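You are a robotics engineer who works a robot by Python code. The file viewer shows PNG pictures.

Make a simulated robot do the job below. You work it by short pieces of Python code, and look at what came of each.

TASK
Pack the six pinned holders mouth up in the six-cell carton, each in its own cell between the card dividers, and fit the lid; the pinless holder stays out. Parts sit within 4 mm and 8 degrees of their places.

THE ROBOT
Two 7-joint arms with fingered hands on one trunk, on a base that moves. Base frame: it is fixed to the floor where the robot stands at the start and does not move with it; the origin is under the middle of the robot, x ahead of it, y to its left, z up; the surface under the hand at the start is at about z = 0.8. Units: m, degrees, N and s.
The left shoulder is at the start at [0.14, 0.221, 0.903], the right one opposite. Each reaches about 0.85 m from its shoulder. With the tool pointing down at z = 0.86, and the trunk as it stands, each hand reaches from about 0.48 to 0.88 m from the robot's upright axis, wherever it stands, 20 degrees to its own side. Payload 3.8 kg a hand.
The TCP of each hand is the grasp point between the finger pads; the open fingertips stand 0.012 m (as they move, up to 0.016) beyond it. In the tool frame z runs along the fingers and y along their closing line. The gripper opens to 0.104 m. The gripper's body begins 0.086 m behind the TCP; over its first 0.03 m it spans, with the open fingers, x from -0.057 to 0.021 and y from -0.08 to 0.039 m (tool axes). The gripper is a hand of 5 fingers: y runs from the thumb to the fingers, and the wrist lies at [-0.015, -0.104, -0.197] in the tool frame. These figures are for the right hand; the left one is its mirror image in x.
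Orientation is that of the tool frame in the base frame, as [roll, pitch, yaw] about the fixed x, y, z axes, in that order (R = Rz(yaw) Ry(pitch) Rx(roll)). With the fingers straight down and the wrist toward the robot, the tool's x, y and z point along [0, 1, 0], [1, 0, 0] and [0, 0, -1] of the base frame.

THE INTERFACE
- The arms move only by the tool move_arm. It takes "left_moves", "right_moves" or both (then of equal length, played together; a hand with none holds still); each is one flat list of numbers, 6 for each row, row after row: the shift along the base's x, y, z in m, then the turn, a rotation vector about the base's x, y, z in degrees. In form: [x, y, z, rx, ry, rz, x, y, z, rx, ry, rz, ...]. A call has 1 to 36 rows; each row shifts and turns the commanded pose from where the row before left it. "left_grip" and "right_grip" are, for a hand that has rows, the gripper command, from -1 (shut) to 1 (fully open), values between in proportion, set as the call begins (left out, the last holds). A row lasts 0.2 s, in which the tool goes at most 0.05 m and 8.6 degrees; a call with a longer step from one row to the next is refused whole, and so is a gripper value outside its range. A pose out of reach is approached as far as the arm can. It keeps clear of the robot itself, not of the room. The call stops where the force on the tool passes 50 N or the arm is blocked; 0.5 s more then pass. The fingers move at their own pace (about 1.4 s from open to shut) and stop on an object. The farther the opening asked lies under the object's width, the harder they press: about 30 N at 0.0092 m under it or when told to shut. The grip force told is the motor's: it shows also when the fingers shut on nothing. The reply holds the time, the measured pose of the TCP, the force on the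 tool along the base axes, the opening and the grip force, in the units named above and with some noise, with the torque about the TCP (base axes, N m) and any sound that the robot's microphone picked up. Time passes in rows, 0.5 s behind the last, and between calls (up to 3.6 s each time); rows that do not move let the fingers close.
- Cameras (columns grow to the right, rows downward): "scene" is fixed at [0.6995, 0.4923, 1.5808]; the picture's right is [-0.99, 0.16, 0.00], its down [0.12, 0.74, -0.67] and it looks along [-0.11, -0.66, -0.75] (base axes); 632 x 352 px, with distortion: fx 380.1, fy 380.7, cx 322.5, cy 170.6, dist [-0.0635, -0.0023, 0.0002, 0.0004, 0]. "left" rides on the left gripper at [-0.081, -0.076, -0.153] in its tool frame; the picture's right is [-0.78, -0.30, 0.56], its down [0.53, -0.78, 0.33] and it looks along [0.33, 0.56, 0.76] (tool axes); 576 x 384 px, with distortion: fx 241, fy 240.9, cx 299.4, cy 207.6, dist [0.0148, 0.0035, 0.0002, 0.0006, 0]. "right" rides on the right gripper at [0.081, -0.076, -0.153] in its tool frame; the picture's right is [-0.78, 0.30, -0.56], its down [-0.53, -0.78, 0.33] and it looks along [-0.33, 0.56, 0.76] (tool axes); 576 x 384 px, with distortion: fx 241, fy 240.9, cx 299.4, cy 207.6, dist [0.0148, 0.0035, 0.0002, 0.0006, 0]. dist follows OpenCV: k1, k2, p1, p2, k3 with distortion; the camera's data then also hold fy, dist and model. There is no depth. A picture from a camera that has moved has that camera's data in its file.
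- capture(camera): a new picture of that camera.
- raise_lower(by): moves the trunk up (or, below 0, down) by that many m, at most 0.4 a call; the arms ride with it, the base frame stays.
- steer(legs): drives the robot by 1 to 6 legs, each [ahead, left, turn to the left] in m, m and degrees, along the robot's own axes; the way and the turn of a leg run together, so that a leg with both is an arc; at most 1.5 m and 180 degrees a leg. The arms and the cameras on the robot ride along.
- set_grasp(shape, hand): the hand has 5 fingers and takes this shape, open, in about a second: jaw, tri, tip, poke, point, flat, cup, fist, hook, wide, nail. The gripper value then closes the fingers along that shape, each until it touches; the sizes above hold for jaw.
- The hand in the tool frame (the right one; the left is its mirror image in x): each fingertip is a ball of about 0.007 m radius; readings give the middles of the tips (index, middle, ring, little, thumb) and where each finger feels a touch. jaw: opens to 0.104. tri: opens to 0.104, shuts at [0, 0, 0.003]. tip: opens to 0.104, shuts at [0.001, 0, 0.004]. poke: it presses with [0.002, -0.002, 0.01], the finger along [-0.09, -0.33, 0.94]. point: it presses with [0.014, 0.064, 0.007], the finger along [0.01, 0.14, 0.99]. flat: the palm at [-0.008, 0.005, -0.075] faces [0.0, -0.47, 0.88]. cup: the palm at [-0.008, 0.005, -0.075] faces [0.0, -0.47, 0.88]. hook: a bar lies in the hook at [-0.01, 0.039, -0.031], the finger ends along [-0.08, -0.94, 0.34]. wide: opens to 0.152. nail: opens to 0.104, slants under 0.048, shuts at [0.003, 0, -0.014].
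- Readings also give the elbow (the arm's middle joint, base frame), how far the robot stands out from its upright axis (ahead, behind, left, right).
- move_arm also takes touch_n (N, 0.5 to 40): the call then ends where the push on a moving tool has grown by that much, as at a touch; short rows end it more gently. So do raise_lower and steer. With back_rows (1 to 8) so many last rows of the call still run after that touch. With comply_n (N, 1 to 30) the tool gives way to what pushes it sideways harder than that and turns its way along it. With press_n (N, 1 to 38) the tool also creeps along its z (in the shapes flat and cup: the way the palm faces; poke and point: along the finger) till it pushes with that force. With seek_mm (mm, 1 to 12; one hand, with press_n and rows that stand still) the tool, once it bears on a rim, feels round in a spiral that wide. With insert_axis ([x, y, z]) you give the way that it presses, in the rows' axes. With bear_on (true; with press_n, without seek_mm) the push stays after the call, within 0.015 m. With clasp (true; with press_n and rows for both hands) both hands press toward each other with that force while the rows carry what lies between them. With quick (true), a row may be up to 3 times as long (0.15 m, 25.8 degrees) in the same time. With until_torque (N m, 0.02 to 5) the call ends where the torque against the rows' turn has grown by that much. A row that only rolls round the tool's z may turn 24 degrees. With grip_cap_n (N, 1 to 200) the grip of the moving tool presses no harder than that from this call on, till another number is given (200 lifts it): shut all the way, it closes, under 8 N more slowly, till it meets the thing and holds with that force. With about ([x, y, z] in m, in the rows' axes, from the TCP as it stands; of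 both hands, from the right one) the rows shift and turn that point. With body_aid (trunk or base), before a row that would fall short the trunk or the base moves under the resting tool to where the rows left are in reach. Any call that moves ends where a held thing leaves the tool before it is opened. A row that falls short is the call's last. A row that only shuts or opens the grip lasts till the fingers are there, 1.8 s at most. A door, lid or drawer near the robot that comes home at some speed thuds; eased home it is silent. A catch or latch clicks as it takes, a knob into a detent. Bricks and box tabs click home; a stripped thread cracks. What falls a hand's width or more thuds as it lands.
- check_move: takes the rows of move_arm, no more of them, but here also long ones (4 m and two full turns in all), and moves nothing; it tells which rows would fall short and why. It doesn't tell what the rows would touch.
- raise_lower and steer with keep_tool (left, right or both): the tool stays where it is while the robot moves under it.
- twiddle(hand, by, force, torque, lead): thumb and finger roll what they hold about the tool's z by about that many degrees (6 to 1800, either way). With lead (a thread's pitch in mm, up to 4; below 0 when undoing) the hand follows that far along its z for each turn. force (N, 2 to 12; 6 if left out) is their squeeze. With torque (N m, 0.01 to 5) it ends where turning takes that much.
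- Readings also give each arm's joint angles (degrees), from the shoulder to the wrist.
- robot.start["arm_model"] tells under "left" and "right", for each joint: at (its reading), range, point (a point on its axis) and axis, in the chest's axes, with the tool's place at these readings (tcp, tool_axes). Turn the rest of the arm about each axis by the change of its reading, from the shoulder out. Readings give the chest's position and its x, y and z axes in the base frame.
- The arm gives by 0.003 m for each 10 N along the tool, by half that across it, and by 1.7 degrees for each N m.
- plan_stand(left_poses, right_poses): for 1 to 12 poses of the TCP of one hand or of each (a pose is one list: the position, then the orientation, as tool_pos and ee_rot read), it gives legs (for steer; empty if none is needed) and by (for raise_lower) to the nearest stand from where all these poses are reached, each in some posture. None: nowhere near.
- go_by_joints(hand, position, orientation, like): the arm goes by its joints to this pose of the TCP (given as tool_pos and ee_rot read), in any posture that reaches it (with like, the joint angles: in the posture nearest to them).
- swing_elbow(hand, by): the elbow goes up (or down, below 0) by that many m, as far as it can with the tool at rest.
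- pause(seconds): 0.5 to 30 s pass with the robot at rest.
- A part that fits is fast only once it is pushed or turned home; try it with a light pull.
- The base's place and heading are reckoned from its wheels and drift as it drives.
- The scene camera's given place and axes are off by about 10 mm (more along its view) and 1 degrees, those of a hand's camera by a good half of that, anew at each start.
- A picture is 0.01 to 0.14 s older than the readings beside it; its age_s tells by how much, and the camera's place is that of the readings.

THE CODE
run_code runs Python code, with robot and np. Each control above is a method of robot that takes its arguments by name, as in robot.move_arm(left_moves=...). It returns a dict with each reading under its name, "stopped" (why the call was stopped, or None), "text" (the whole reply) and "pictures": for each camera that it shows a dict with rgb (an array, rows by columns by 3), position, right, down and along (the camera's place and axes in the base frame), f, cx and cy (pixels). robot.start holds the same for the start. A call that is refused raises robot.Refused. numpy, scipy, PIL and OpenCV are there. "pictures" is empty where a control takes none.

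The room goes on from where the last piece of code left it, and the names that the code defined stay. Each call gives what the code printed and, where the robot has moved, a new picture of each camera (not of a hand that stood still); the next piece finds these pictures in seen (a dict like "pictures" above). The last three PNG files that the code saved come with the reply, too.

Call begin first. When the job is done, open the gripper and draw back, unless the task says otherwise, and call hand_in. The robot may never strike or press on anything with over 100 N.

Request:
begin()

```text
The code runs in /workdir/runs/start0.
clock: 0.0
left_tool_pos: [0.4975, 0.0539, 1.0753]
left_ee_rot: [-180.0, 0.0, 90.0]
left_contact_force: [0.2, 0.1, 0.6]
left_torque: [-0.02, 0.02, 0.0]
left_grip_width: 0.1035
left_gripper_force: 0.0
left_shape: jaw
left_fingertips: [[-0.006, 0.0578, 0.0029], [0.0107, 0.0583, 0.0035], [0.0284, 0.0603, 0.0005], [0.0422, 0.0569, -0.0191], [0.0005, -0.0596, 0.0015]]
left_joint angles: [152.6, 26.2, -64.0, 92.2, 89.1, -115.2, 65.4]
left_elbow: [0.3546, 0.3278, 1.0716]
right_tool_pos: [0.5147, -0.3425, 1.0518]
right_ee_rot: [179.9, -0.1, 90.0]
right_contact_force: [0.5, -0.2, 0.0]
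right_torque: [-0.01, -0.04, -0.01]
right_grip_width: 0.1037
right_gripper_force: 0.1
right_shape: jaw
right_fingertips: [[0.0064, 0.0575, 0.0031], [-0.0109, 0.0589, 0.0048], [-0.0275, 0.0593, 0.0001], [-0.0429, 0.0569, -0.0183], [-0.0002, -0.0588, 0.0026]]
right_joint angles: [29.6, 120.4, 38.2, 95.9, 114.2, -86.8, 23.6]
right_elbow: [0.1581, -0.4671, 1.0647]
trunk travel left (down, up): [-0.025, 0.431]
robot x, y, heading: [0.0016, -0.0008, 0.2]
stands out: [0.591, 0.316, 0.402, 0.54]
chest position: [0.105, -0.0008, 0.9223]
chest axes: [[0.8861, 0.0, -0.4635], [0.0, 1.0, 0.0001], [0.4635, -0.0001, 0.8861]]
at 0 s; pictures: scene, right, left
```

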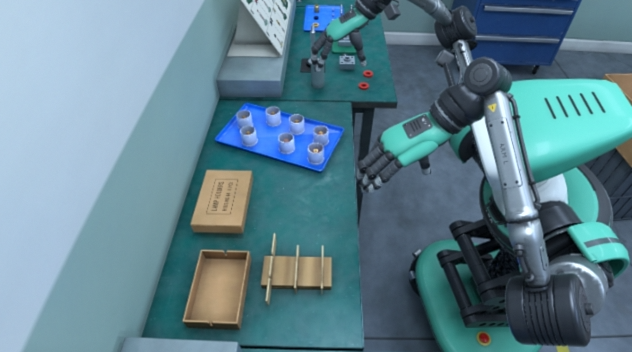

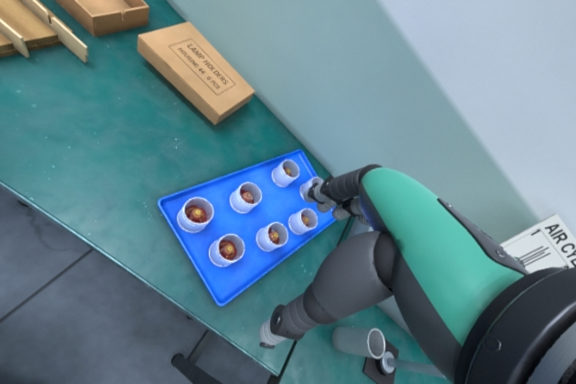

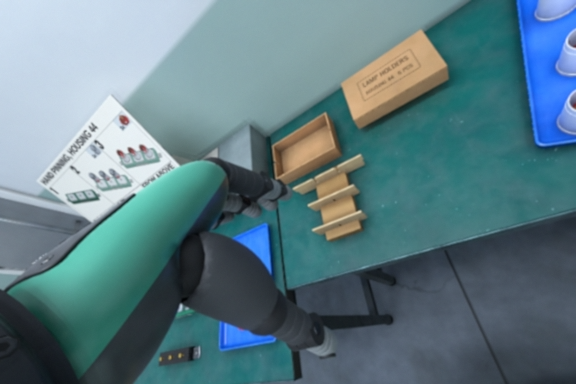

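```python
import cv2, numpy as np
from PIL import Image
print(robot.start.keys())
for k,p in robot.start['pictures'].items():
    print(k,{a:(b if a!='rgb' else b.shape) for a,b in p.items()})
def save(img,name,box=None,s=3):
    if box is not None:
        x0,y0,x1,y1=box
        img=img[y0:y1,x0:x1]
    im=cv2.resize(np.ascontiguousarray(img),None,fx=s,fy=s,interpolation=cv2.INTER_CUBIC)
    Image.fromarray(im).save(name)
P=robot.start['pictures']
save(P['scene']['rgb'],'a.png',(160,150,380,352),5)
save(P['scene']['rgb'],'b.png',(200,90,360,190),6)
save(P['right']['rgb'],'c.png',(140,130,360,320),5)
print(robot.start['arm_model'])
```

```text
dict_keys(['stopped', 'text', 'clock', 'left_tool_pos', 'left_ee_rot', 'left_contact_force', 'left_torque', 'left_grip_width', 'left_gripper_force', 'left_shape', 'left_fingertips', 'left_joint angles', 'left_elbow', 'right_tool_pos', 'right_ee_rot', 'right_contact_force', 'right_torque', 'right_grip_width', 'right_gripper_force', 'right_shape', 'right_fingertips', 'right_joint angles', 'right_elbow', 'trunk travel left (down, up)', 'robot x, y, heading', 'stands out', 'chest position', 'chest axes', 'pictures', 'arm_model'])
scene {'position': array([0.6995, 0.4923, 1.5808]), 'right': array([-0.9866,  0.1634,  0.    ]), 'down': array([ 0.1218,  0.7354, -0.6666]), 'along': array([-0.1089, -0.6576, -0.7454]), 'f': 380.1, 'cx': 322.5, 'cy': 170.6, 'fy': 380.7, 'dist': array([-0.0635, -0.0023,  0.0002,  0.0004,  0.    ]), 'model': 'radial', 'age_s': 0.1, 'rgb': (352, 632, 3)}
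right {'position': array([ 0.4392, -0.2629,  1.2037]), 'right': array([ 0.2965, -0.7773,  0.5549]), 'down': array([-0.7772, -0.534 , -0.3328]), 'along': array([ 0.555 , -0.3326, -0.7624]), 'f': 241.0, 'cx': 299.4, 'cy': 207.6, 'fy': 240.9, 'dist': array([0.0148, 0.0035, 0.0002, 0.0006, 0.    ]), 'model': 'radial', 'age_s': 0.12, 'rgb': (384, 576, 3)}
left {'position': array([ 0.4217, -0.0279,  1.2273]), 'right': array([-0.2959, -0.7769, -0.5558]), 'down': array([-0.7777,  0.5338, -0.3321]), 'along': array([ 0.5546,  0.334 , -0.7621]), 'f': 241.0, 'cx': 299.4, 'cy': 207.6, 'fy': 240.9, 'dist': array([0.0148, 0.0035, 0.0002, 0.0006, 0.    ]), 'model': 'radial', 'age_s': 0.096, 'rgb': (384, 576, 3)}
{'left': {'at': [152.57, 26.24, -63.99, 92.23, 89.05, -115.17, 65.37], 'range': [[-66.0, 170.0], [-23.0, 147.0], [-147.0, 147.0], [2.0, 144.0], [-164.0, 164.0], [-115.0, 115.0], [-172.0, 172.0]], 'point': [[0.0396, 0.1521, 0.0001], [0.0396, 0.2212, 0.0001], [0.0757, 0.2599, 0.0699], [0.154, 0.3265, 0.249], [0.1426, 0.2523, 0.3281], [0.0931, 0.0688, 0.4448], [0.1427, 0.0688, 0.4212]], 'axis': [[0.0, -1.0, 0.0001], [-0.8878, 0.0001, 0.4603], [-0.4129, -0.4422, -0.7962], [0.8871, -0.3934, -0.2415], [0.2224, 0.8226, -0.5233], [-0.3898, -0.4169, -0.8211], [-0.9034, 0.0, 0.4288]], 'slides': [False, False, False, False, False, False, False], 'tcp': [0.277, 0.0538, 0.3184], 'tool_axes': [[0.0, 1.0, -0.0001], [0.8861, 0.0001, 0.4634], [0.4634, -0.0001, -0.8861]]}, 'right': {'at': [29.55, 120.36, 38.2, 95.91, 114.24, -86.76, 23.63], 'range': [[-66.0, 170.0], [-23.0, 147.0], [-147.0, 147.0], [2.0, 144.0], [-164.0, 164.0], [-115.0, 115.0], [-172.0, 172.0]], 'point': [[0.0396, -0.152, 0.0001], [0.0396, -0.221, 0.0001], [0.0177, -0.2966, 0.0386], [-0.0209, -0.4638, 0.1537], [0.0196, -0.4462,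 0.2534], [0.1185, -0.3571, 0.4323], [0.1682, -0.3571, 0.4087]], 'axis': [[0.0, -1.0, 0.0001], [-0.8697, 0.0, -0.4936], [-0.2495, -0.8629, 0.4396], [-0.8725, 0.3972, 0.2845], [0.4435, 0.3997, 0.8022], [0.1714, -0.9163, 0.3619], [0.9034, -0.0004, -0.4288]], 'slides': [False, False, False, False, False, False, False], 'tcp': [0.3025, -0.3422, 0.3059], 'tool_axes': [[0.0005, 1.0, 0.0003], [0.8862, -0.0006, 0.4634], [0.4634, 0.0, -0.8862]]}}
at 0 s; pictures: a.png, b.png, c.png
```

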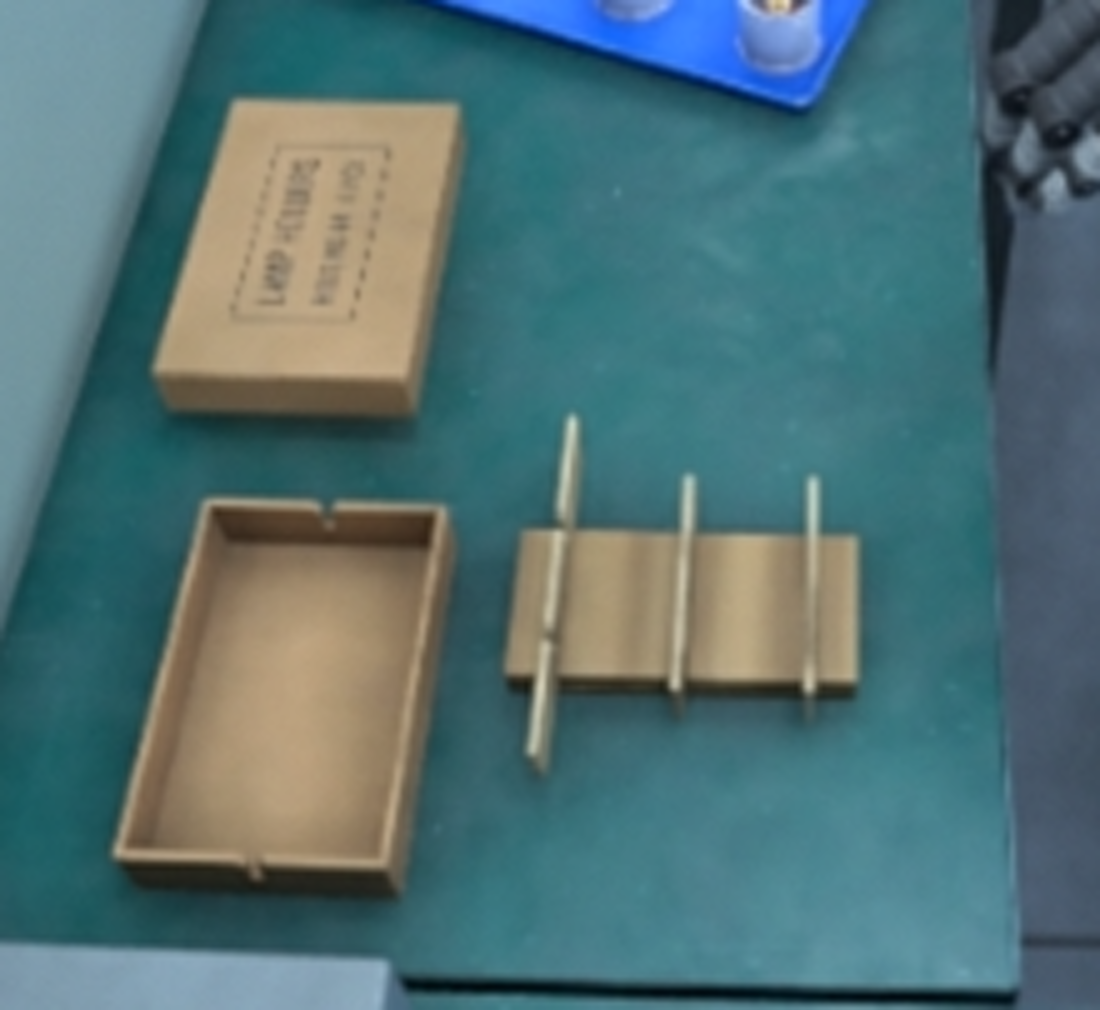

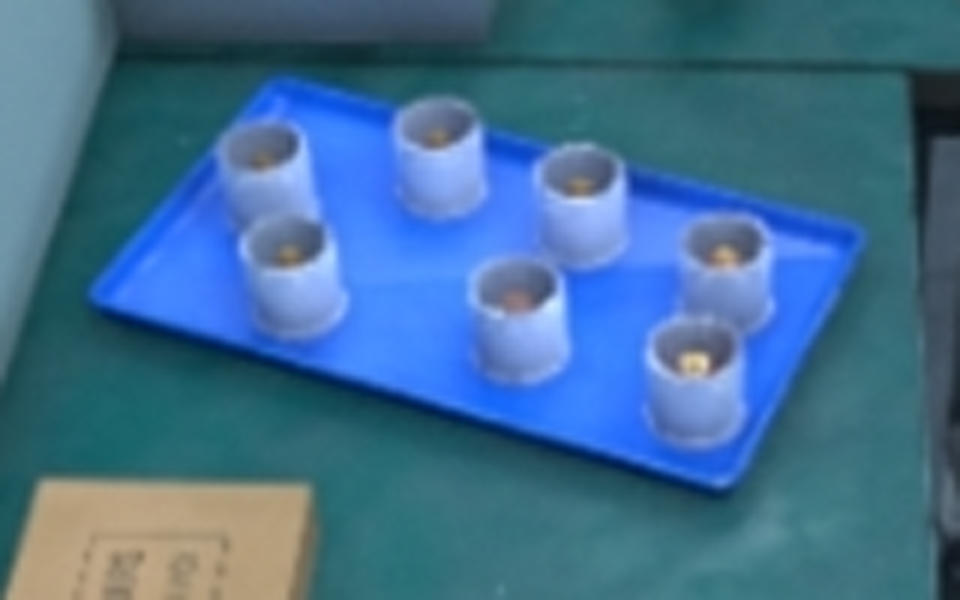

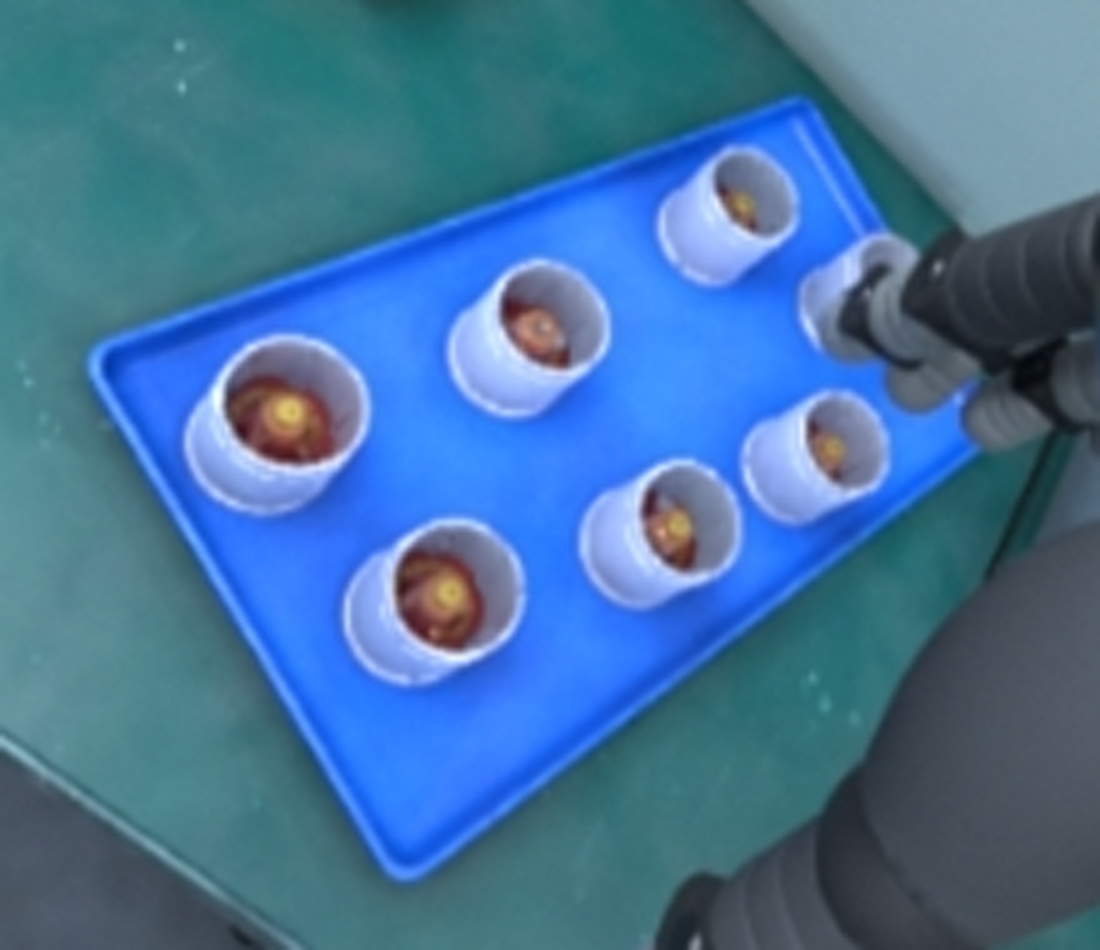

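```python
from scipy.spatial.transform import Rotation as Rot
np.set_printoptions(precision=4,suppress=True,linewidth=160)
def K(p): return np.array([[p['f'],0,p['cx']],[0,p.get('fy',p['f']),p['cy']],[0,0,1.]])
def Rc(p):
    M=np.array([p['right'],p['down'],p['along']]).T
    U,_,Vt=np.linalg.svd(M); return U@Vt
def ray(p,uv):
    n=cv2.undistortPoints(np.array([[uv]],float),K(p),np.array(p['dist'],float))[0,0]
    d=Rc(p)@np.array([n[0],n[1],1.]); return d/np.linalg.norm(d)
def bp(p,uv,z):
    d=ray(p,uv); o=np.array(p['position']); return o+d*(z-o[2])/d[2]
def proj(p,X):
    X=np.atleast_2d(np.array(X,float)); Xc=(X-np.array(p['position']))@Rc(p)
    uv,_=cv2.projectPoints(Xc,np.zeros(3),np.zeros(3),K(p),np.array(p['dist'],float))
    return uv[:,0]
def tri(obs):
    A=np.zeros((3,3));b=np.zeros(3)
    for p,uv in obs:
        d=ray(p,uv);M=np.eye(3)-np.outer(d,d);A+=M;b+=M@np.array(p['position'])
    X=np.linalg.solve(A,b)
    return X,[float(np.linalg.norm(proj(p,X)[0]-uv).round(2)) for p,uv in obs]
S=P['scene']
def c(u,v,box,s): return (box[0]+(u+0.5)/s-0.5, box[1]+(v+0.5)/s-0.5)
B=(160,150)
for n,(u,v,z) in dict(cart1=(205,500,.835),cart2=(447,507,.835),cart3=(388,865,.835),cart4=(115,853,.835),cartb=(400,893,.8),
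   lid1=(233,100,.825),lid2=(460,104,.825),lid3=(410,380,.825),lid4=(155,373,.825),lidb=(415,416,.8),
   L1=(572,415,.835),L2=(533,755,.835),s1a=(690,477,.835),s1b=(677,690,.835),s2a=(813,477,.835),s2b=(810,690,.835),
   rack1=(522,530,.81),rack3=(858,683,.81),edge=(1015,990,.8),edge2=(990,400,.8)).items():
    print(n,bp(S,c(u,v,B,5),z))
B=(200,90)
hs=[(262,145),(437,122),(580,168),(725,238),(285,238),(517,283),(695,345)]
for u,v in hs: print(bp(S,c(u,v,B,6),.84))
R=P['right']
hr=[None,(847,440),(690,520),(458,583),(756,197),(553,312),(297,400)]
for a,b in zip(hs,hr):
    if b: print(tri([(S,c(*a,(200,90),6)),(R,c(*b,(140,130),5))]))
save(P['left']['rgb'],'a.png',(250,20,460,250),5)
save(P['right']['rgb'],'b.png',(0,0,270,135),4)
```

```text
cart1 [0.8985 0.0234 0.835 ]
cart2 [0.791  0.0439 0.835 ]
cart3 [0.8207 0.2006 0.835 ]
cart4 [0.9281 0.1798 0.835 ]
cartb [0.8218 0.1992 0.8   ]
lid1 [ 0.8973 -0.2292  0.825 ]
lid2 [ 0.7761 -0.2062  0.825 ]
lid3 [ 0.8069 -0.0335  0.825 ]
lid4 [ 0.928  -0.0568  0.825 ]
lidb [ 0.8086 -0.0297  0.8   ]
L1 [0.732  0.0048 0.835 ]
L2 [0.7611 0.1644 0.835 ]
s1a [0.6823 0.046  0.835 ]
s1b [0.7    0.1458 0.835 ]
s2a [0.6278 0.0549 0.835 ]
s2b [0.6455 0.1547 0.835 ]
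rack1 [0.7607 0.0462 0.81  ]
rack3 [0.6228 0.1436 0.81  ]
edge [0.5839 0.2763 0.8   ]
edge2 [0.5328 0.0064 0.8   ]
[ 0.7907 -0.4284  0.84  ]
[ 0.7018 -0.4317  0.84  ]
[ 0.634  -0.3837  0.84  ]
[ 0.571  -0.3206  0.84  ]
[ 0.7813 -0.3559  0.84  ]
[ 0.6733 -0.3056  0.84  ]
[ 0.5964 -0.2505  0.84  ]
(array([ 0.7036, -0.4533,  0.8261]), [1.04, 1.55])
(array([ 0.6345, -0.4034,  0.8259]), [0.88, 1.47])
(array([ 0.5709, -0.3381,  0.8265]), [1.03, 2.01])
(array([ 0.7841, -0.3753,  0.8253]), [0.69, 0.94])
(array([ 0.6752, -0.3221,  0.8281]), [1.21, 1.95])
(array([ 0.597 , -0.2666,  0.8267]), [1.18, 2.27])
at 0 s; pictures: a.png, b.png
```

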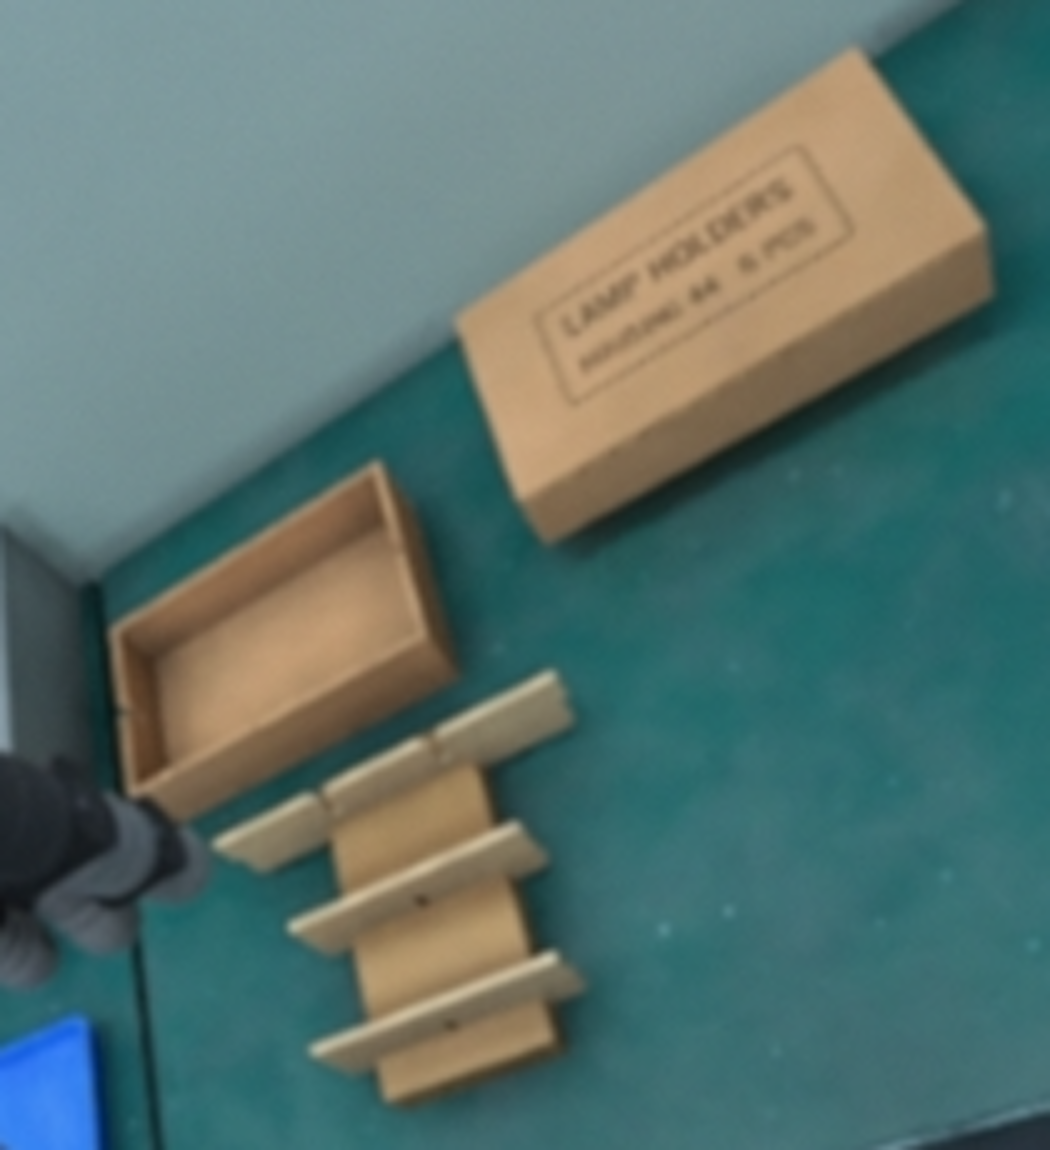

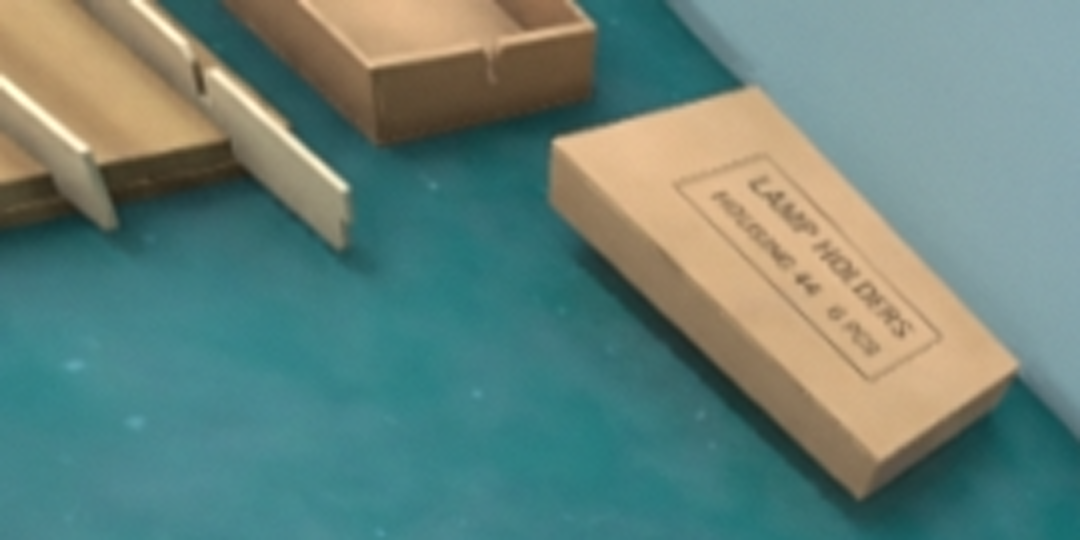

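```python
import time
from scipy.optimize import least_squares
AM=robot.start['arm_model']
def fk(hand,q,full=False):
    m=AM[hand]; R=np.eye(3); t=np.zeros(3); pts=[]
    for i in range(7):
        a=np.array(m['axis'][i]);a/=np.linalg.norm(a);p=np.array(m['point'][i])
        pts.append(R@p+t)
        Ri=Rot.from_rotvec(a*np.radians(q[i]-m['at'][i])).as_matrix()
        t=R@(p-Ri@p)+t; R=R@Ri
    out=(R@np.array(m['tcp'])+t, R@np.array(m['tool_axes']).T)
    return out+(pts,) if full else out
st=robot.start
CH=(np.array(st['chest position']),np.array(st['chest axes']).T)
for h in ['left','right']:
    p,Rm=fk(h,st[h+'_joint angles']); print(CH[0]+CH[1]@p, CH[1]@Rm)
def Rz(a): return Rot.from_euler('z',a,degrees=True).as_matrix()
def Rdown(yaw): return Rot.from_euler('xyz',[180,0,yaw],degrees=True).as_matrix()
def ik(hand,pos,Rt,ch,seeds=None,n=6):
    m=AM[hand]; rg=np.array(m['range']); mid=rg.mean(1); half=(rg[:,1]-rg[:,0])/2
    pc=ch[1].T@(np.array(pos)-ch[0]); Rcc=ch[1].T@Rt
    def res(q):
        p,Rm=fk(hand,q)
        return np.r_[(p-pc)*1000,Rot.from_matrix(Rm@Rcc.T).as_rotvec()*300, ((q-mid)/half)**4*0.5]
    out=[]
    rng=np.random.default_rng(0)
    for s in (seeds or [])+[mid+half*rng.uniform(-.7,.7,7) for _ in range(n)]:
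        r=least_squares(res,np.clip(s,rg[:,0]+.1,rg[:,1]-.1),bounds=(rg[:,0],rg[:,1]),max_nfev=60)
        e=np.linalg.norm(r.fun[:6]); mg=np.min(np.minimum(r.x-rg[:,0],rg[:,1]-r.x))
        out.append((round(e,1),round(mg,1),r.x.round(0)))
    out.sort(key=lambda o:(o[0]>1,-o[1] if o[0]<=1 else o[0]))
    return out
print(bp(S,(412,265),0.2),bp(S,(412,265),0.3),bp(S,(452,225),0.55))
r=robot.plan_stand(right_poses=[[0.79,-0.45,0.83,180,0,80],[0.57,-0.34,0.83,180,0,80],[0.89,0.16,0.83,180,0,125],[0.83,0.06,0.83,180,0,125],[0.86,0.11,0.92,180,0,125]],
  left_poses=[[0.86,0.11,0.83,180,0,80],[0.637,0.105,0.83,180,0,80],[0.86,0.14,0.83,180,0,-10],[0.85,-0.13,0.83,180,0,80]])
print(r['text'])
```

```text
[0.4978 0.0528 1.0761] [[-0.0001  1.     -0.0008]
 [ 1.      0.0001  0.0002]
 [ 0.0002 -0.0008 -1.    ]]
[ 0.5146 -0.3432  1.0535] [[ 0.0008  1.      0.0004]
 [ 1.     -0.0009 -0.0016]
 [-0.0015  0.0004 -1.    ]]
[ 0.2264 -0.1667  0.2   ] [ 0.2607 -0.119   0.3   ] [ 0.1724 -0.1147  0.55  ]
legs: None
by: None
at 0 s; pictures: scene
```

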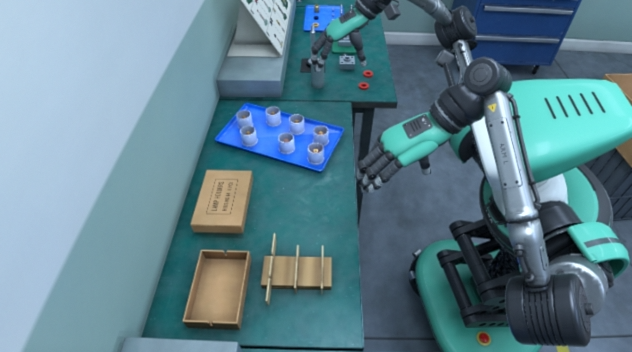

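```python
def rodr(a,th):
    Kx=np.array([[0,-a[2],a[1]],[a[2],0,-a[0]],[-a[1],a[0],0]])
    return np.eye(3)+np.sin(th)*Kx+(1-np.cos(th))*Kx@Kx
MD={h:dict(ax=np.array(AM[h]['axis'])/np.linalg.norm(AM[h]['axis'],axis=1)[:,None],pt=np.array(AM[h]['point']),at=np.array(AM[h]['at']),rg=np.array(AM[h]['range']),tcp=np.array(AM[h]['tcp']),R=Rot.from_matrix(np.array(AM[h]['tool_axes']).T).as_matrix()) for h in AM}
def fkj(h,q):
    m=MD[h];R=np.eye(3);t=np.zeros(3);ps=[];as_=[]
    for i in range(7):
        p=m['pt'][i];ps.append(R@p+t);as_.append(R@m['ax'][i])
        Ri=rodr(m['ax'][i],np.radians(q[i]-m['at'][i]));t=R@(p-Ri@p)+t;R=R@Ri
    p=R@m['tcp']+t;ps=np.array(ps);as_=np.array(as_)
    J=np.vstack([np.cross(as_,p-ps).T,as_.T*0.3])
    return p,R@m['R'],J,ps
def ik1(h,pos,Rt,ch,q0,it=60):
    m=MD[h];rg=m['rg'];mid=rg.mean(1);half=(rg[:,1]-rg[:,0])/2
    pc=ch[1].T@(np.array(pos)-ch[0]); Rcc=ch[1].T@Rt;q=np.array(q0,float)
    for k in range(it):
        p,Rm,J,ps=fkj(h,q)
        e=np.r_[pc-p,cv2.Rodrigues(Rcc@Rm.T)[0][:,0]*0.3]
        n=np.linalg.norm(e); 
        if n>0.1: e*=0.1/n
        Ji=J.T@np.linalg.inv(J@J.T+1e-4*np.eye(6))
        g=-((q-mid)/half)**7*(0.3 if k<it-8 else 0)
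        q=np.clip(q+np.degrees(Ji@e+(np.eye(7)-Ji@J)@g),rg[:,0],rg[:,1])
    mg=np.min(np.minimum(q-rg[:,0],rg[:,1]-q))
    return n*1000,mg,q,ch[0]+ch[1]@ps[3]
Q0={'left':[100,60,-20,80,90,-60,40],'right':[100,60,20,80,90,-60,0]}
for h in ['right']:
  for yaw in [45,90,135,180]:
    print(h,'yaw',yaw)
    for x in [0.5,0.55,0.6,0.65,0.7,0.75,0.8,0.85]:
        row=[]
        for y in [-.5,-.4,-.3,-.2,-.1,0,.1,.2,.3]:
            e,mg,q,el=ik1(h,[x,y,0.83],Rdown(yaw),CH,st['right_joint angles'],40)
            row.append('%4d'%mg if e<2 else '   .')
        print(x,''.join(row))
```

```text
right yaw 45
0.5   14  11  10  13   .   .   .   .   .
0.55   22  24  20  12   .   .   .   .   .
0.6   34  27  19   9   .   .   .   .   .
0.65   27  23  16   5   .   .   .   .   .
0.7   21  17  11   0   .   .   .   .   .
0.75   13  10   4   .   .   .   .   .   .
0.8    .   .   .   .   .   .   .   .   .
0.85    .   .   .   .   .   .   .   .   .
right yaw 90
0.5   25  19   9   6  10   .   .   .   .
0.55   30  28  19  16  13   .   .   .   .
0.6   48  38  29  22  10   .   .   .   .
0.65   37  33  26  17   6   .   .   .   .
0.7   28  26  20  12   0   .   .   .   .
0.75   17  18  13   6   .   .   .   .   .
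0.8    .   6   4   .   .   .   .   .   .
0.85    .   .   .   .   .   .   .   .   .
right yaw 135
0.5   20  26  23  16  15   9   .   .   .
0.55   33  39  33  26  21   6   .   .   .
0.6   35  39  38  28  16   2   .   .   .
0.65   30  33  30  22  11   .   .   .   .
0.7    .  23  21  14   4   .   .   .   .
0.75    .   4  10   5   .   .   .   .   .
0.8    .   .   .   .   .   .   .   .   .
0.85    .   .   .   .   .   .   .   .   .
right yaw 180
0.5    9  19  26  27  24   8   .   .   .
0.55    7  19  26  28  18   3   .   .   .
0.6    .  16  26  21  11   .   .   .   .
0.65    .  10  16  11   2   .   .   .   .
0.7    .   .   .   .   .   .   .   .   .
0.75    .   .   .   .   .   .   .   .   .
0.8    .   .   .   .   .   .   .   .   .
0.85    .   .   .   .   .   .   .   .   .
at 0 s; pictures: none, as the robot has not moved
```

```python
rng=np.random.default_rng(1)
def ikm(h,pos,Rt,ch,seeds,it=40):
    best=None
    for s in seeds:
        o=ik1(h,pos,Rt,ch,s,it)
        if o[0]<2 and (best is None or o[1]>best[1]): best=o
    return best
rg=MD['right']['rg']
sd=[rg.mean(1)+(rg[:,1]-rg[:,0])/2*rng.uniform(-.8,.8,7) for _ in range(30)]
for pos in [[0.65,-0.3,.83],[0.65,0,.83],[0.6,0.1,.83]]:
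    print(pos)
    outs=[ik1('right',pos,Rdown(90),CH,s,50) for s in sd]
    outs=sorted([o for o in outs if o[0]<2],key=lambda o:-o[1])
    for o in outs[:10]: print('  ',round(o[1]),o[2].round(),o[3])
print(robot.check_move(right_moves=[0.13,0.2,-0.15,0,0,0,0,0.15,0,0,0,0])['text'])
```

```text
[0.65, -0.3, 0.83]
   37 [123.  67. -76. 103.  75. -78.  36.] [ 0.2797 -0.4794  0.9238]
   32 [-21. 115.  60. 103.  86. -64.  38.] [ 0.2601 -0.4751  0.9914]
   31 [-19. 116.  58. 103.  87. -64.  38.] [ 0.2592 -0.4743  0.9949]
   30 [-15. 117.  53. 103.  88. -62.  39.] [ 0.2569 -0.4718  1.0045]
   29 [102.  62. -50. 103.  67. -86.  33.] [ 0.2952 -0.47    0.8799]
   28 [101.  62. -49. 103.  66. -87.  33.] [ 0.2962 -0.4691  0.8773]
   28 [101.  62. -48. 103.  66. -87.  33.] [ 0.2964 -0.4689  0.8768]
   27 [ -7. 120.  43. 103.  93. -57.  38.] [ 0.252  -0.4642  1.0261]
   26 [  -5.  121.   40.  103.  -86.   56. -142.] [ 0.2505 -0.4612  1.0333]
   25 [  -5.  122.   39.  103.  -86.   55. -142.] [ 0.2501 -0.4602  1.0353]
[0.65, 0, 0.83]
   33 [ 136.   23.  -91.   93. -108.   82. -109.] [ 0.4064 -0.311   0.9898]
   30 [131.  23. -86.  93.  68. -85.  69.] [ 0.4115 -0.3107  0.9725]
   28 [130.  23. -84.  93.  67. -87.  69.] [ 0.4132 -0.3102  0.9661]
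   28 [129.  23. -83.  93.  66. -87.  69.] [ 0.414  -0.3099  0.9626]
   26 [127.  23. -81.  93.  65. -89.  68.] [ 0.4161 -0.3087  0.9538]
   25 [126.  23. -79.  93.  63. -90.  67.] [ 0.4174 -0.3078  0.9482]
   22 [122.  22. -75.  93.  60. -93.  66.] [ 0.4206 -0.3043  0.9318]
   7 [ 101.   11.  -49.   93.   35. -108.   52.] [ 0.4243 -0.2563  0.8388]
   6 [ 100.   10.  -48.   93.   33. -109.   51.] [ 0.4236 -0.2515  0.8333]
   4 [  96.    7.  -43.   93.   27. -111.   47.] [ 0.4204 -0.2358  0.8175]
[0.6, 0.1, 0.83]
   27 [136.   8. -89.  89.  71. -88.  81.] [ 0.419  -0.2336  0.9951]
   26 [135.   8. -88.  89.  70. -89.  80.] [ 0.4203 -0.2335  0.991 ]
   26 [135.   8. -88.  89.  70. -89.  80.] [ 0.4204 -0.2335  0.9909]
   25 [133.   8. -86.  89.  69. -90.  80.] [ 0.422  -0.2332  0.9855]
   25 [ 133.    8.  -86.   89. -112.   90. -100.] [ 0.4227 -0.233   0.9832]
   24 [132.   8. -85.  89.  67. -91.  80.] [ 0.4239 -0.2327  0.9786]
   14 [ 120.    5.  -72.   89.   54. -101.   74.] [ 0.433  -0.2216  0.9249]
   14 [ 120.    5.  -72.   89.   54. -101.   74.] [ 0.4331 -0.2211  0.9232]
   11 [ 115.    4.  -67.   89.   49. -104.   71.] [ 0.4336 -0.214   0.904 ]
   6 [ 109.    1.  -61.   89.   40. -109.   67.] [ 0.4314 -0.1995  0.8745]
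right hand would fall short: row 2 (row 2: joint 2 at its end (1 is at the shoulder); short by 0.078 m and 0.0 degrees; another posture of the arm reaches the last pose; with body_aid the robot looks for a place from which the rows are in reach)
right fingertips at the last pose, as now bent (base frame): [[0.702, 0.014, 0.899], [0.703, -0.003, 0.898], [0.703, -0.02, 0.902], [0.701, -0.035, 0.921], [0.585, 0.008, 0.9]]
at 0 s; pictures: scene
```

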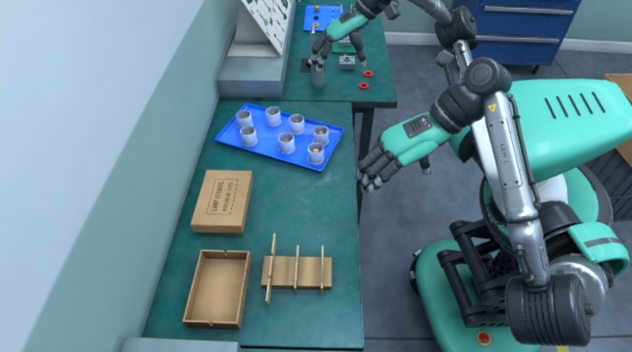

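```python
QA=[130,40,-85,95,70,-85,55]
for yaw in [0,45,90,135,180]:
    print('yaw',yaw,[-.6,-.5,-.4,-.3,-.2,-.1,0,.1,.2,.3])
    for x in [0.4,0.45,0.5,0.55,0.6,0.65,0.7,0.75,0.8,0.85]:
        row=[]
        for y in [-.6,-.5,-.4,-.3,-.2,-.1,0,.1,.2,.3]:
            e,mg,q,el=ik1('right',[x,y,0.83],Rdown(yaw),CH,QA,40)
            row.append('%4d'%mg if e<2 else '   .')
        print('%.2f'%x,''.join(row))
```

```text
yaw 0 [-0.6, -0.5, -0.4, -0.3, -0.2, -0.1, 0, 0.1, 0.2, 0.3]
0.40   16  15   .   .   .   .   .   .   .   .
0.45    5   .   .   .   0   5   4   2   .   .
0.50    4   .   .   .   0   5   5   0   .   .
0.55    6   .   .   .   2   5   4   .   .   .
0.60   10   3   1   1   4   5   2   .   .   .
0.65   15   8   5   4   5   4   .   .   .   .
0.70   14  13   8   7   5   2   .   .   .   .
0.75    .   .  12   8   5   .   .   .   .   .
0.80    .   .   .   .   .   .   .   .   .   .
0.85    .   .   .   .   .   .   .   .   .   .
yaw 45 [-0.6, -0.5, -0.4, -0.3, -0.2, -0.1, 0, 0.1, 0.2, 0.3]
0.40   24  11   .   .   .   6   8   8   .   .
0.45   34  17   6   1   3   7   9   9   .   .
0.50   32  24  13   5   6   9  10  10   .   .
0.55   31  23  14   9   9  11  12  11   .   .
0.60   32  24  17  13  12  13  13  12   .   .
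0.65   34  27  20  16  15  15  15   7   .   .
0.70   37  30  24  20  18  17  16   .   .   .
0.75    8  34  28  23  21  19  13   .   .   .
0.80    .   .  33  28  25  19   .   .   .   .
0.85    .   .   .   .   .   .   .   .   .   .
yaw 90 [-0.6, -0.5, -0.4, -0.3, -0.2, -0.1, 0, 0.1, 0.2, 0.3]
0.40   26  21   5   .   .   .   7  18  11   .
0.45   35  27  11   1   .   2  13  20  12   .
0.50   40  34  19   9   6  10  21  22  13   .
0.55   40  42  28  19  16  20  24  24  12   .
0.60   40  41  38  29  27  28  27  26  10   .
0.65   40  42  40  37  33  30  29  27   5   .
0.70   28  42  41  38  35  33  32  22   .   .
0.75    .  42  43  41  38  36  34  13   .   .
0.80    .   .  39  43  41  40  22   .   .   .
0.85    .   .   .   8  23   .   .   .   .   .
yaw 135 [-0.6, -0.5, -0.4, -0.3, -0.2, -0.1, 0, 0.1, 0.2, 0.3]
0.40   19  27  21   6   .   .   3  17  24   5
0.45   18  28  28  14   6   5  12  24  25   6
0.50   17  28  36  23  16  15  21  32  25   5
0.55   17  28  36  33  26  25  30  40  24   3
0.60   15  27  35  40  37  36  42  40  21   .
0.65    .  25  33  39  42  43  43  36  16   .
0.70    .   .  32  37  41  43  44  29   5   .
0.75    .   .  22  36  40  43  37  18   .   .
0.80    .   .   .   .  30  32   8   .   .   .
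0.85    .   .   .   .   .   .   .   .   .   .
yaw 180 [-0.6, -0.5, -0.4, -0.3, -0.2, -0.1, 0, 0.1, 0.2, 0.3]
0.40    .   4  14  21  12  10  15  26  28   9
0.45    .   1  13  24  22  20  24  35  27   8
0.50    .   2  12  22  30  31  35  41  25   5
0.55    .   2  11  20  27  33  37  39  22   .
0.60    .   .  10  18  25  30  34  35  15   .
0.65    .   .   6  16  22  28  31  27   .   .
0.70    .   .   .  10  19  24  28   .   .   .
0.75    .   .   .   .   .   .   .   .   .   .
0.80    .   .   .   .   .   .   .   .   .   .
0.85    .   .   .   .   .   .   .   .   .   .
at 0 s; pictures: none, as the robot has not moved
```

```python
r=robot.raise_lower(by=0.1); print(r['text'])
```

```text
clock: 1.8
left_tool_pos: [0.499, 0.0525, 1.1734]
left_ee_rot: [-179.9, 0.0, 90.0]
left_contact_force: [-0.6, -0.4, 0.0]
left_torque: [0.01, -0.02, 0.06]
left_grip_width: 0.1035
left_gripper_force: 0.2
left_shape: jaw
left_fingertips: [[-0.006, 0.0578, 0.0029], [0.0107, 0.0583, 0.0035], [0.0284, 0.0603, 0.0005], [0.0422, 0.0569, -0.0191], [0.0005, -0.0596, 0.0015]]
left_joint angles: [131.8, 23.7, -59.5, 89.8, 77.9, -115.2, 60.5]
left_elbow: [0.3396, 0.3121, 1.159]
right_tool_pos: [0.5178, -0.343, 1.1505]
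right_ee_rot: [179.9, 0.0, 90.0]
right_contact_force: [0.5, 0.3, -0.2]
right_torque: [0.02, 0.0, -0.02]
right_grip_width: 0.1037
right_gripper_force: 0.1
right_shape: jaw
right_fingertips: [[0.0064, 0.0575, 0.0031], [-0.0109, 0.0589, 0.0048], [-0.0275, 0.0593, 0.0001], [-0.0429, 0.0569, -0.0183], [-0.0002, -0.0588, 0.0026]]
right_joint angles: [12.0, 124.3, 35.4, 92.6, 114.8, -78.2, 21.8]
right_elbow: [0.1281, -0.4531, 1.2043]
trunk travel left (down, up): [-0.125, 0.331]
robot x, y, heading: [0.0017, -0.0008, 0.2]
stands out: [0.593, 0.316, 0.392, 0.529]
chest position: [0.0552, 0.0002, 1.0396]
chest axes: [[0.9576, 0.0001, -0.2883], [0.0, 1.0, 0.0002], [0.2883, -0.0002, 0.9576]]
at 2 s; pictures: scene, right, left
```

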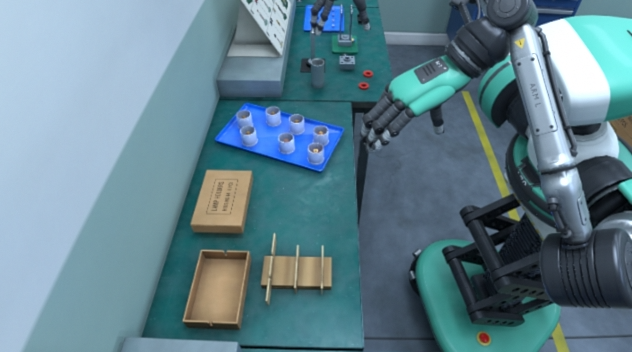

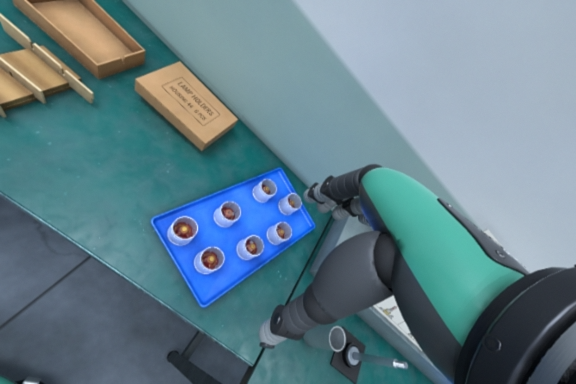

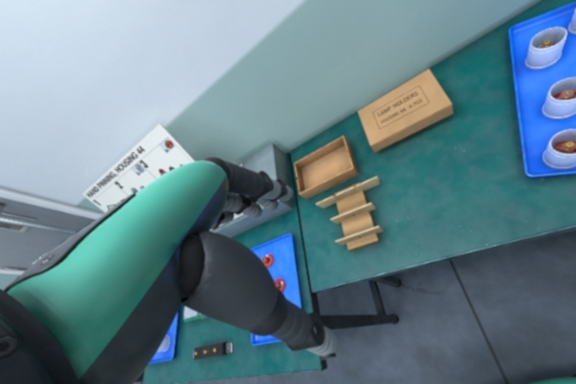

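```python
CH=(np.array(r['chest position']),Rot.from_matrix(np.array(r['chest axes']).T).as_matrix())
for z in [0.83,0.93]:
  for yaw in [90,135,180]:
    print('z',z,'yaw',yaw,[-.6,-.5,-.4,-.3,-.2,-.1,0,.1,.2,.3])
    for x in [0.35,0.4,0.45,0.5,0.55,0.6,0.65,0.7,0.75,0.8]:
        row=[]
        for y in [-.6,-.5,-.4,-.3,-.2,-.1,0,.1,.2,.3]:
            e,mg,q,el=ik1('right',[x,y,z],Rdown(yaw),CH,QA,30)
            row.append('%4d'%mg if e<2 else '   .')
        print('%.2f'%x,''.join(row))
L=seen['left']
print('leg foot',bp(L,(380,318),0.03),bp(L,(397,318),0.03),bp(L,(318,322),0.03))
print('base',[bp(seen['scene'],uv,0.25) for uv in [(414,265),(425,320),(440,245)]])
print('knee',[bp(seen['scene'],(445,250),z) for z in [0.3,0.4,0.5]])
```

```text
z 0.83 yaw 90 [-0.6, -0.5, -0.4, -0.3, -0.2, -0.1, 0, 0.1, 0.2, 0.3]
0.35   21  15   .   .   .   .   1  19   7   .
0.40   30  22   6   .   .   .   7  24  10   .
0.45   39  29  14   3   0   4  15  28  12   .
0.50   49  38  23  13  10  14  24  30  13   .
0.55   58  47  33  24  21  25  34  31  11   .
0.60   59  59  44  35  33  36  37  29   8   .
0.65   40  61  57  48  46  44  41  25   0   .
0.70    .  50  59  56  51  47  37  17   .   .
0.75    .   .  48  57  54  44  28   .   .   .
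0.80    .   .   .  32  38  30   .   .   .   .
z 0.83 yaw 135 [-0.6, -0.5, -0.4, -0.3, -0.2, -0.1, 0, 0.1, 0.2, 0.3]
0.35   32  26  16   0   .   .   .  11  24   5
0.40   35  36  23   8   0   .   5  18  26   7
0.45   36  43  31  18  10   9  15  27  27   7
0.50   35  43  40  28  21  20  25  36  26   5
0.55   30  44  51  39  32  31  36  43  24   1
0.60    .  41  51  51  44  44  49  39  19   .
0.65    .  29  47  54  57  58  50  33  11   .
0.70    .   .  37  51  55  55  41  24   .   .
0.75    .   .   .  26  42  43  28   .   .   .
0.80    .   .   .   .   .   .   .   .   .   .
z 0.83 yaw 180 [-0.6, -0.5, -0.4, -0.3, -0.2, -0.1, 0, 0.1, 0.2, 0.3]
0.35    7  18  28  16   7   4   9  20  31  11
0.40    6  18  29  25  17  15  19  29  30  10
0.45    4  17  28  36  28  26  30  40  29   8
0.50    .  15  26  35  40  38  42  44  25   2
0.55    .  10  22  32  39  44  48  39  20   .
0.60    .   .  18  27  35  40  44  31   9   .
0.65    .   .   .  22  30  36  38  19   .   .
0.70    .   .   .   .   .  15   .   .   .   .
0.75    .   .   .   .   .   .   .   .   .   .
0.80    .   .   .   .   .   .   .   .   .   .
z 0.93 yaw 90 [-0.6, -0.5, -0.4, -0.3, -0.2, -0.1, 0, 0.1, 0.2, 0.3]
0.35   25  20   3   .   .   .   5  22  10   .
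0.40   34  25   9   .   .   0  11  25  12   .
0.45   42  32  17   7   4   8  19  26  13   .
0.50   44  41  26  17  14  17  27  28  13   .
0.55   45  46  36  27  24  28  30  30  11   .
0.60   45  46  45  38  36  34  33  28   7   .
0.65   34  47  46  43  40  37  35  24   .   .
0.70    .  46  47  45  42  40  36  15   .   .
0.75    .   .  44  47  45  43  25   .   .   .
0.80    .   .   .  23  31  20   .   .   .   .
z 0.93 yaw 135 [-0.6, -0.5, -0.4, -0.3, -0.2, -0.1, 0, 0.1, 0.2, 0.3]
0.35   20  27  19   4   .   .   1  14  25   6
0.40   21  30  26  12   4   3   9  21  26   7
0.45   21  31  34  21  13  12  18  30  27   6
0.50   21  32  40  31  24  23  28  39  25   4
0.55   19  31  39  42  35  34  39  42  23   .
0.60    .  29  38  44  47  46  48  37  18   .
0.65    .  17  36  42  46  48  48  31   9   .
0.70    .   .  30  40  45  47  39  21   .   .
0.75    .   .   .   8  36  38  23   .   .   .
0.80    .   .   .   .   .   .   .   .   .   .
z 0.93 yaw 180 [-0.6, -0.5, -0.4, -0.3, -0.2, -0.1, 0, 0.1, 0.2, 0.3]
0.35    .   5  16  19  10   8  12  23  29  10
0.40    .   5  16  27  20  18  22  32  29   9
0.45    .   5  16  26  31  29  33  43  27   6
0.50    .   4  14  24  32  37  41  42  23   0
0.55    .   0  13  21  29  34  39  37  18   .
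0.60    .   .   9  19  26  31  35  29   4   .
0.65    .   .   .  13  22  27  31  14   .   .
0.70    .   .   .   .   .   .   .   .   .   .
0.75    .   .   .   .   .   .   .   .   .   .
0.80    .   .   .   .   .   .   .   .   .   .
leg foot [0.5457 0.3524 0.03  ] [0.5185 0.2776 0.03  ] [0.6468 0.6859 0.03  ]
base [array([ 0.2359, -0.1415,  0.25  ]), array([0.2647, 0.0709, 0.25  ]), array([ 0.1039, -0.2086,  0.25  ])]
knee [array([ 0.1151, -0.158 ,  0.3   ]), array([ 0.1607, -0.1072,  0.4   ]), array([ 0.2064, -0.0565,  0.5   ])]
at 2 s; pictures: none, as the robot has not moved
```

```python
save(seen['left']['rgb'],'a.png',(290,240,480,384),5)
im=seen['scene']['rgb'].copy()
im=cv2.resize(im,None,fx=3,fy=3,interpolation=cv2.INTER_CUBIC)
for z,col in [(0.1,(255,0,0)),(0.3,(255,255,0))]:
    X=[[0.3,-0.3,z],[0.3,0.3,z],[-0.3,0.3,z],[-0.3,-0.3,z]]
    uv=(proj(seen['scene'],X)+.5)*3-.5
    cv2.polylines(im,[uv.round().astype(np.int32)],True,col,1)
Image.fromarray(im[400:,900:]).save('b.png')
```

```text
at 2 s; pictures: a.png, b.png
```

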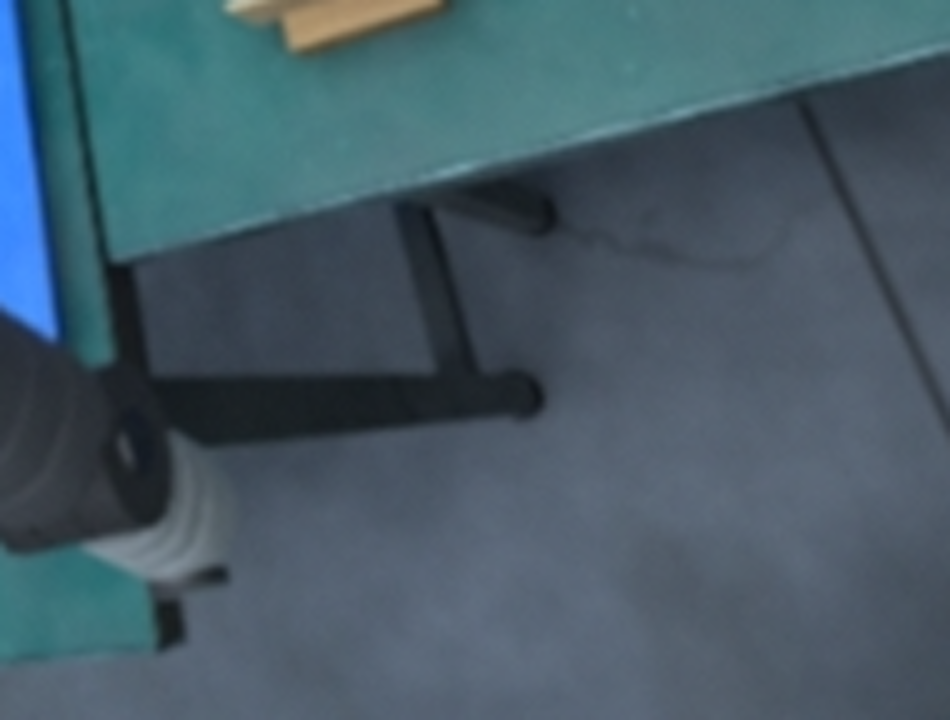

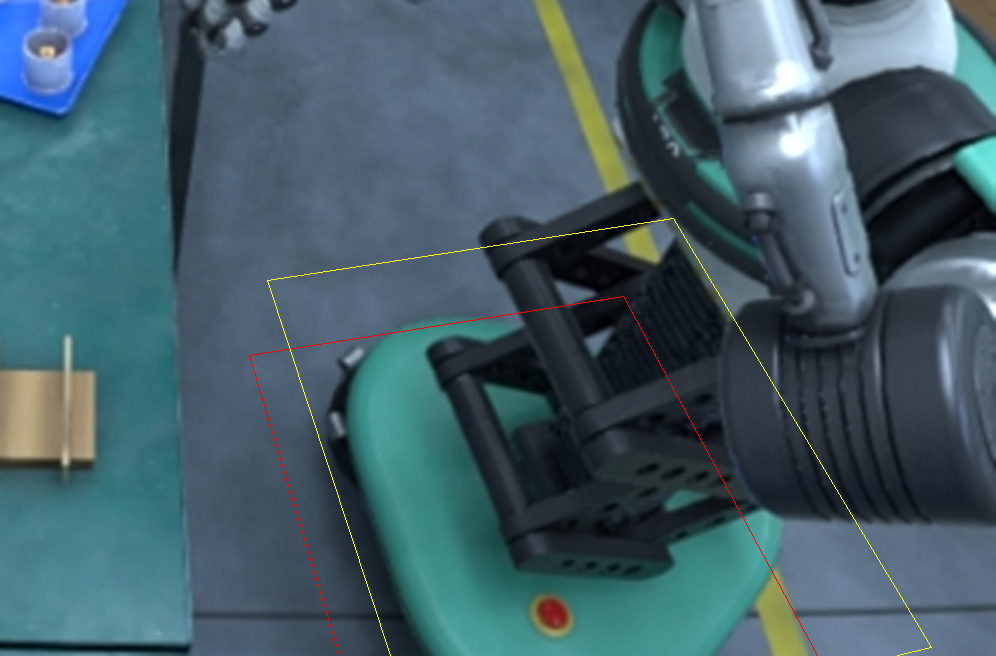

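```python
r=robot.steer(legs=[[0,0,-10.6],[0,0.19,0],[0.16,0,0]]); print(r['text'])
```

```text
clock: 5.5
left_tool_pos: [0.6931, 0.1166, 1.1742]
left_ee_rot: [-179.9, 0.0, 79.3]
left_contact_force: [1.0, -0.1, -0.3]
left_torque: [-0.04, 0.04, 0.01]
left_grip_width: 0.1035
left_gripper_force: 0.1
left_shape: jaw
left_fingertips: [[-0.006, 0.0578, 0.0029], [0.0107, 0.0583, 0.0035], [0.0284, 0.0603, 0.0005], [0.0422, 0.0569, -0.0191], [0.0005, -0.0596, 0.0015]]
left_joint angles: [132.0, 23.6, -59.4, 89.7, 77.9, -115.3, 60.5]
left_elbow: [0.58, 0.407, 1.1611]
right_tool_pos: [0.6375, -0.2761, 1.1514]
right_ee_rot: [-179.8, 0.1, 79.5]
right_contact_force: [1.0, 0.2, -0.6]
right_torque: [-0.03, 0.02, 0.01]
right_grip_width: 0.1038
right_gripper_force: 0.1
right_shape: jaw
right_fingertips: [[0.0064, 0.0575, 0.0031], [-0.0109, 0.0589, 0.0048], [-0.0275, 0.0593, 0.0001], [-0.0429, 0.0569, -0.0183], [-0.0002, -0.0588, 0.0026]]
right_joint angles: [12.0, 124.5, 35.5, 92.4, 115.0, -78.5, 21.7]
right_elbow: [0.2376, -0.3106, 1.2047]
trunk travel left (down, up): [-0.122, 0.334]
robot x, y, heading: [0.1947, 0.1547, -10.3]
stands out: [0.593, 0.37, 0.392, 0.528]
chest position: [0.2463, 0.1455, 1.0396]
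chest axes: [[0.9409, -0.1767, -0.289], [0.1845, 0.9828, -0.0001], [0.284, -0.0532, 0.9573]]
at 6 s; pictures: scene, right, left
```

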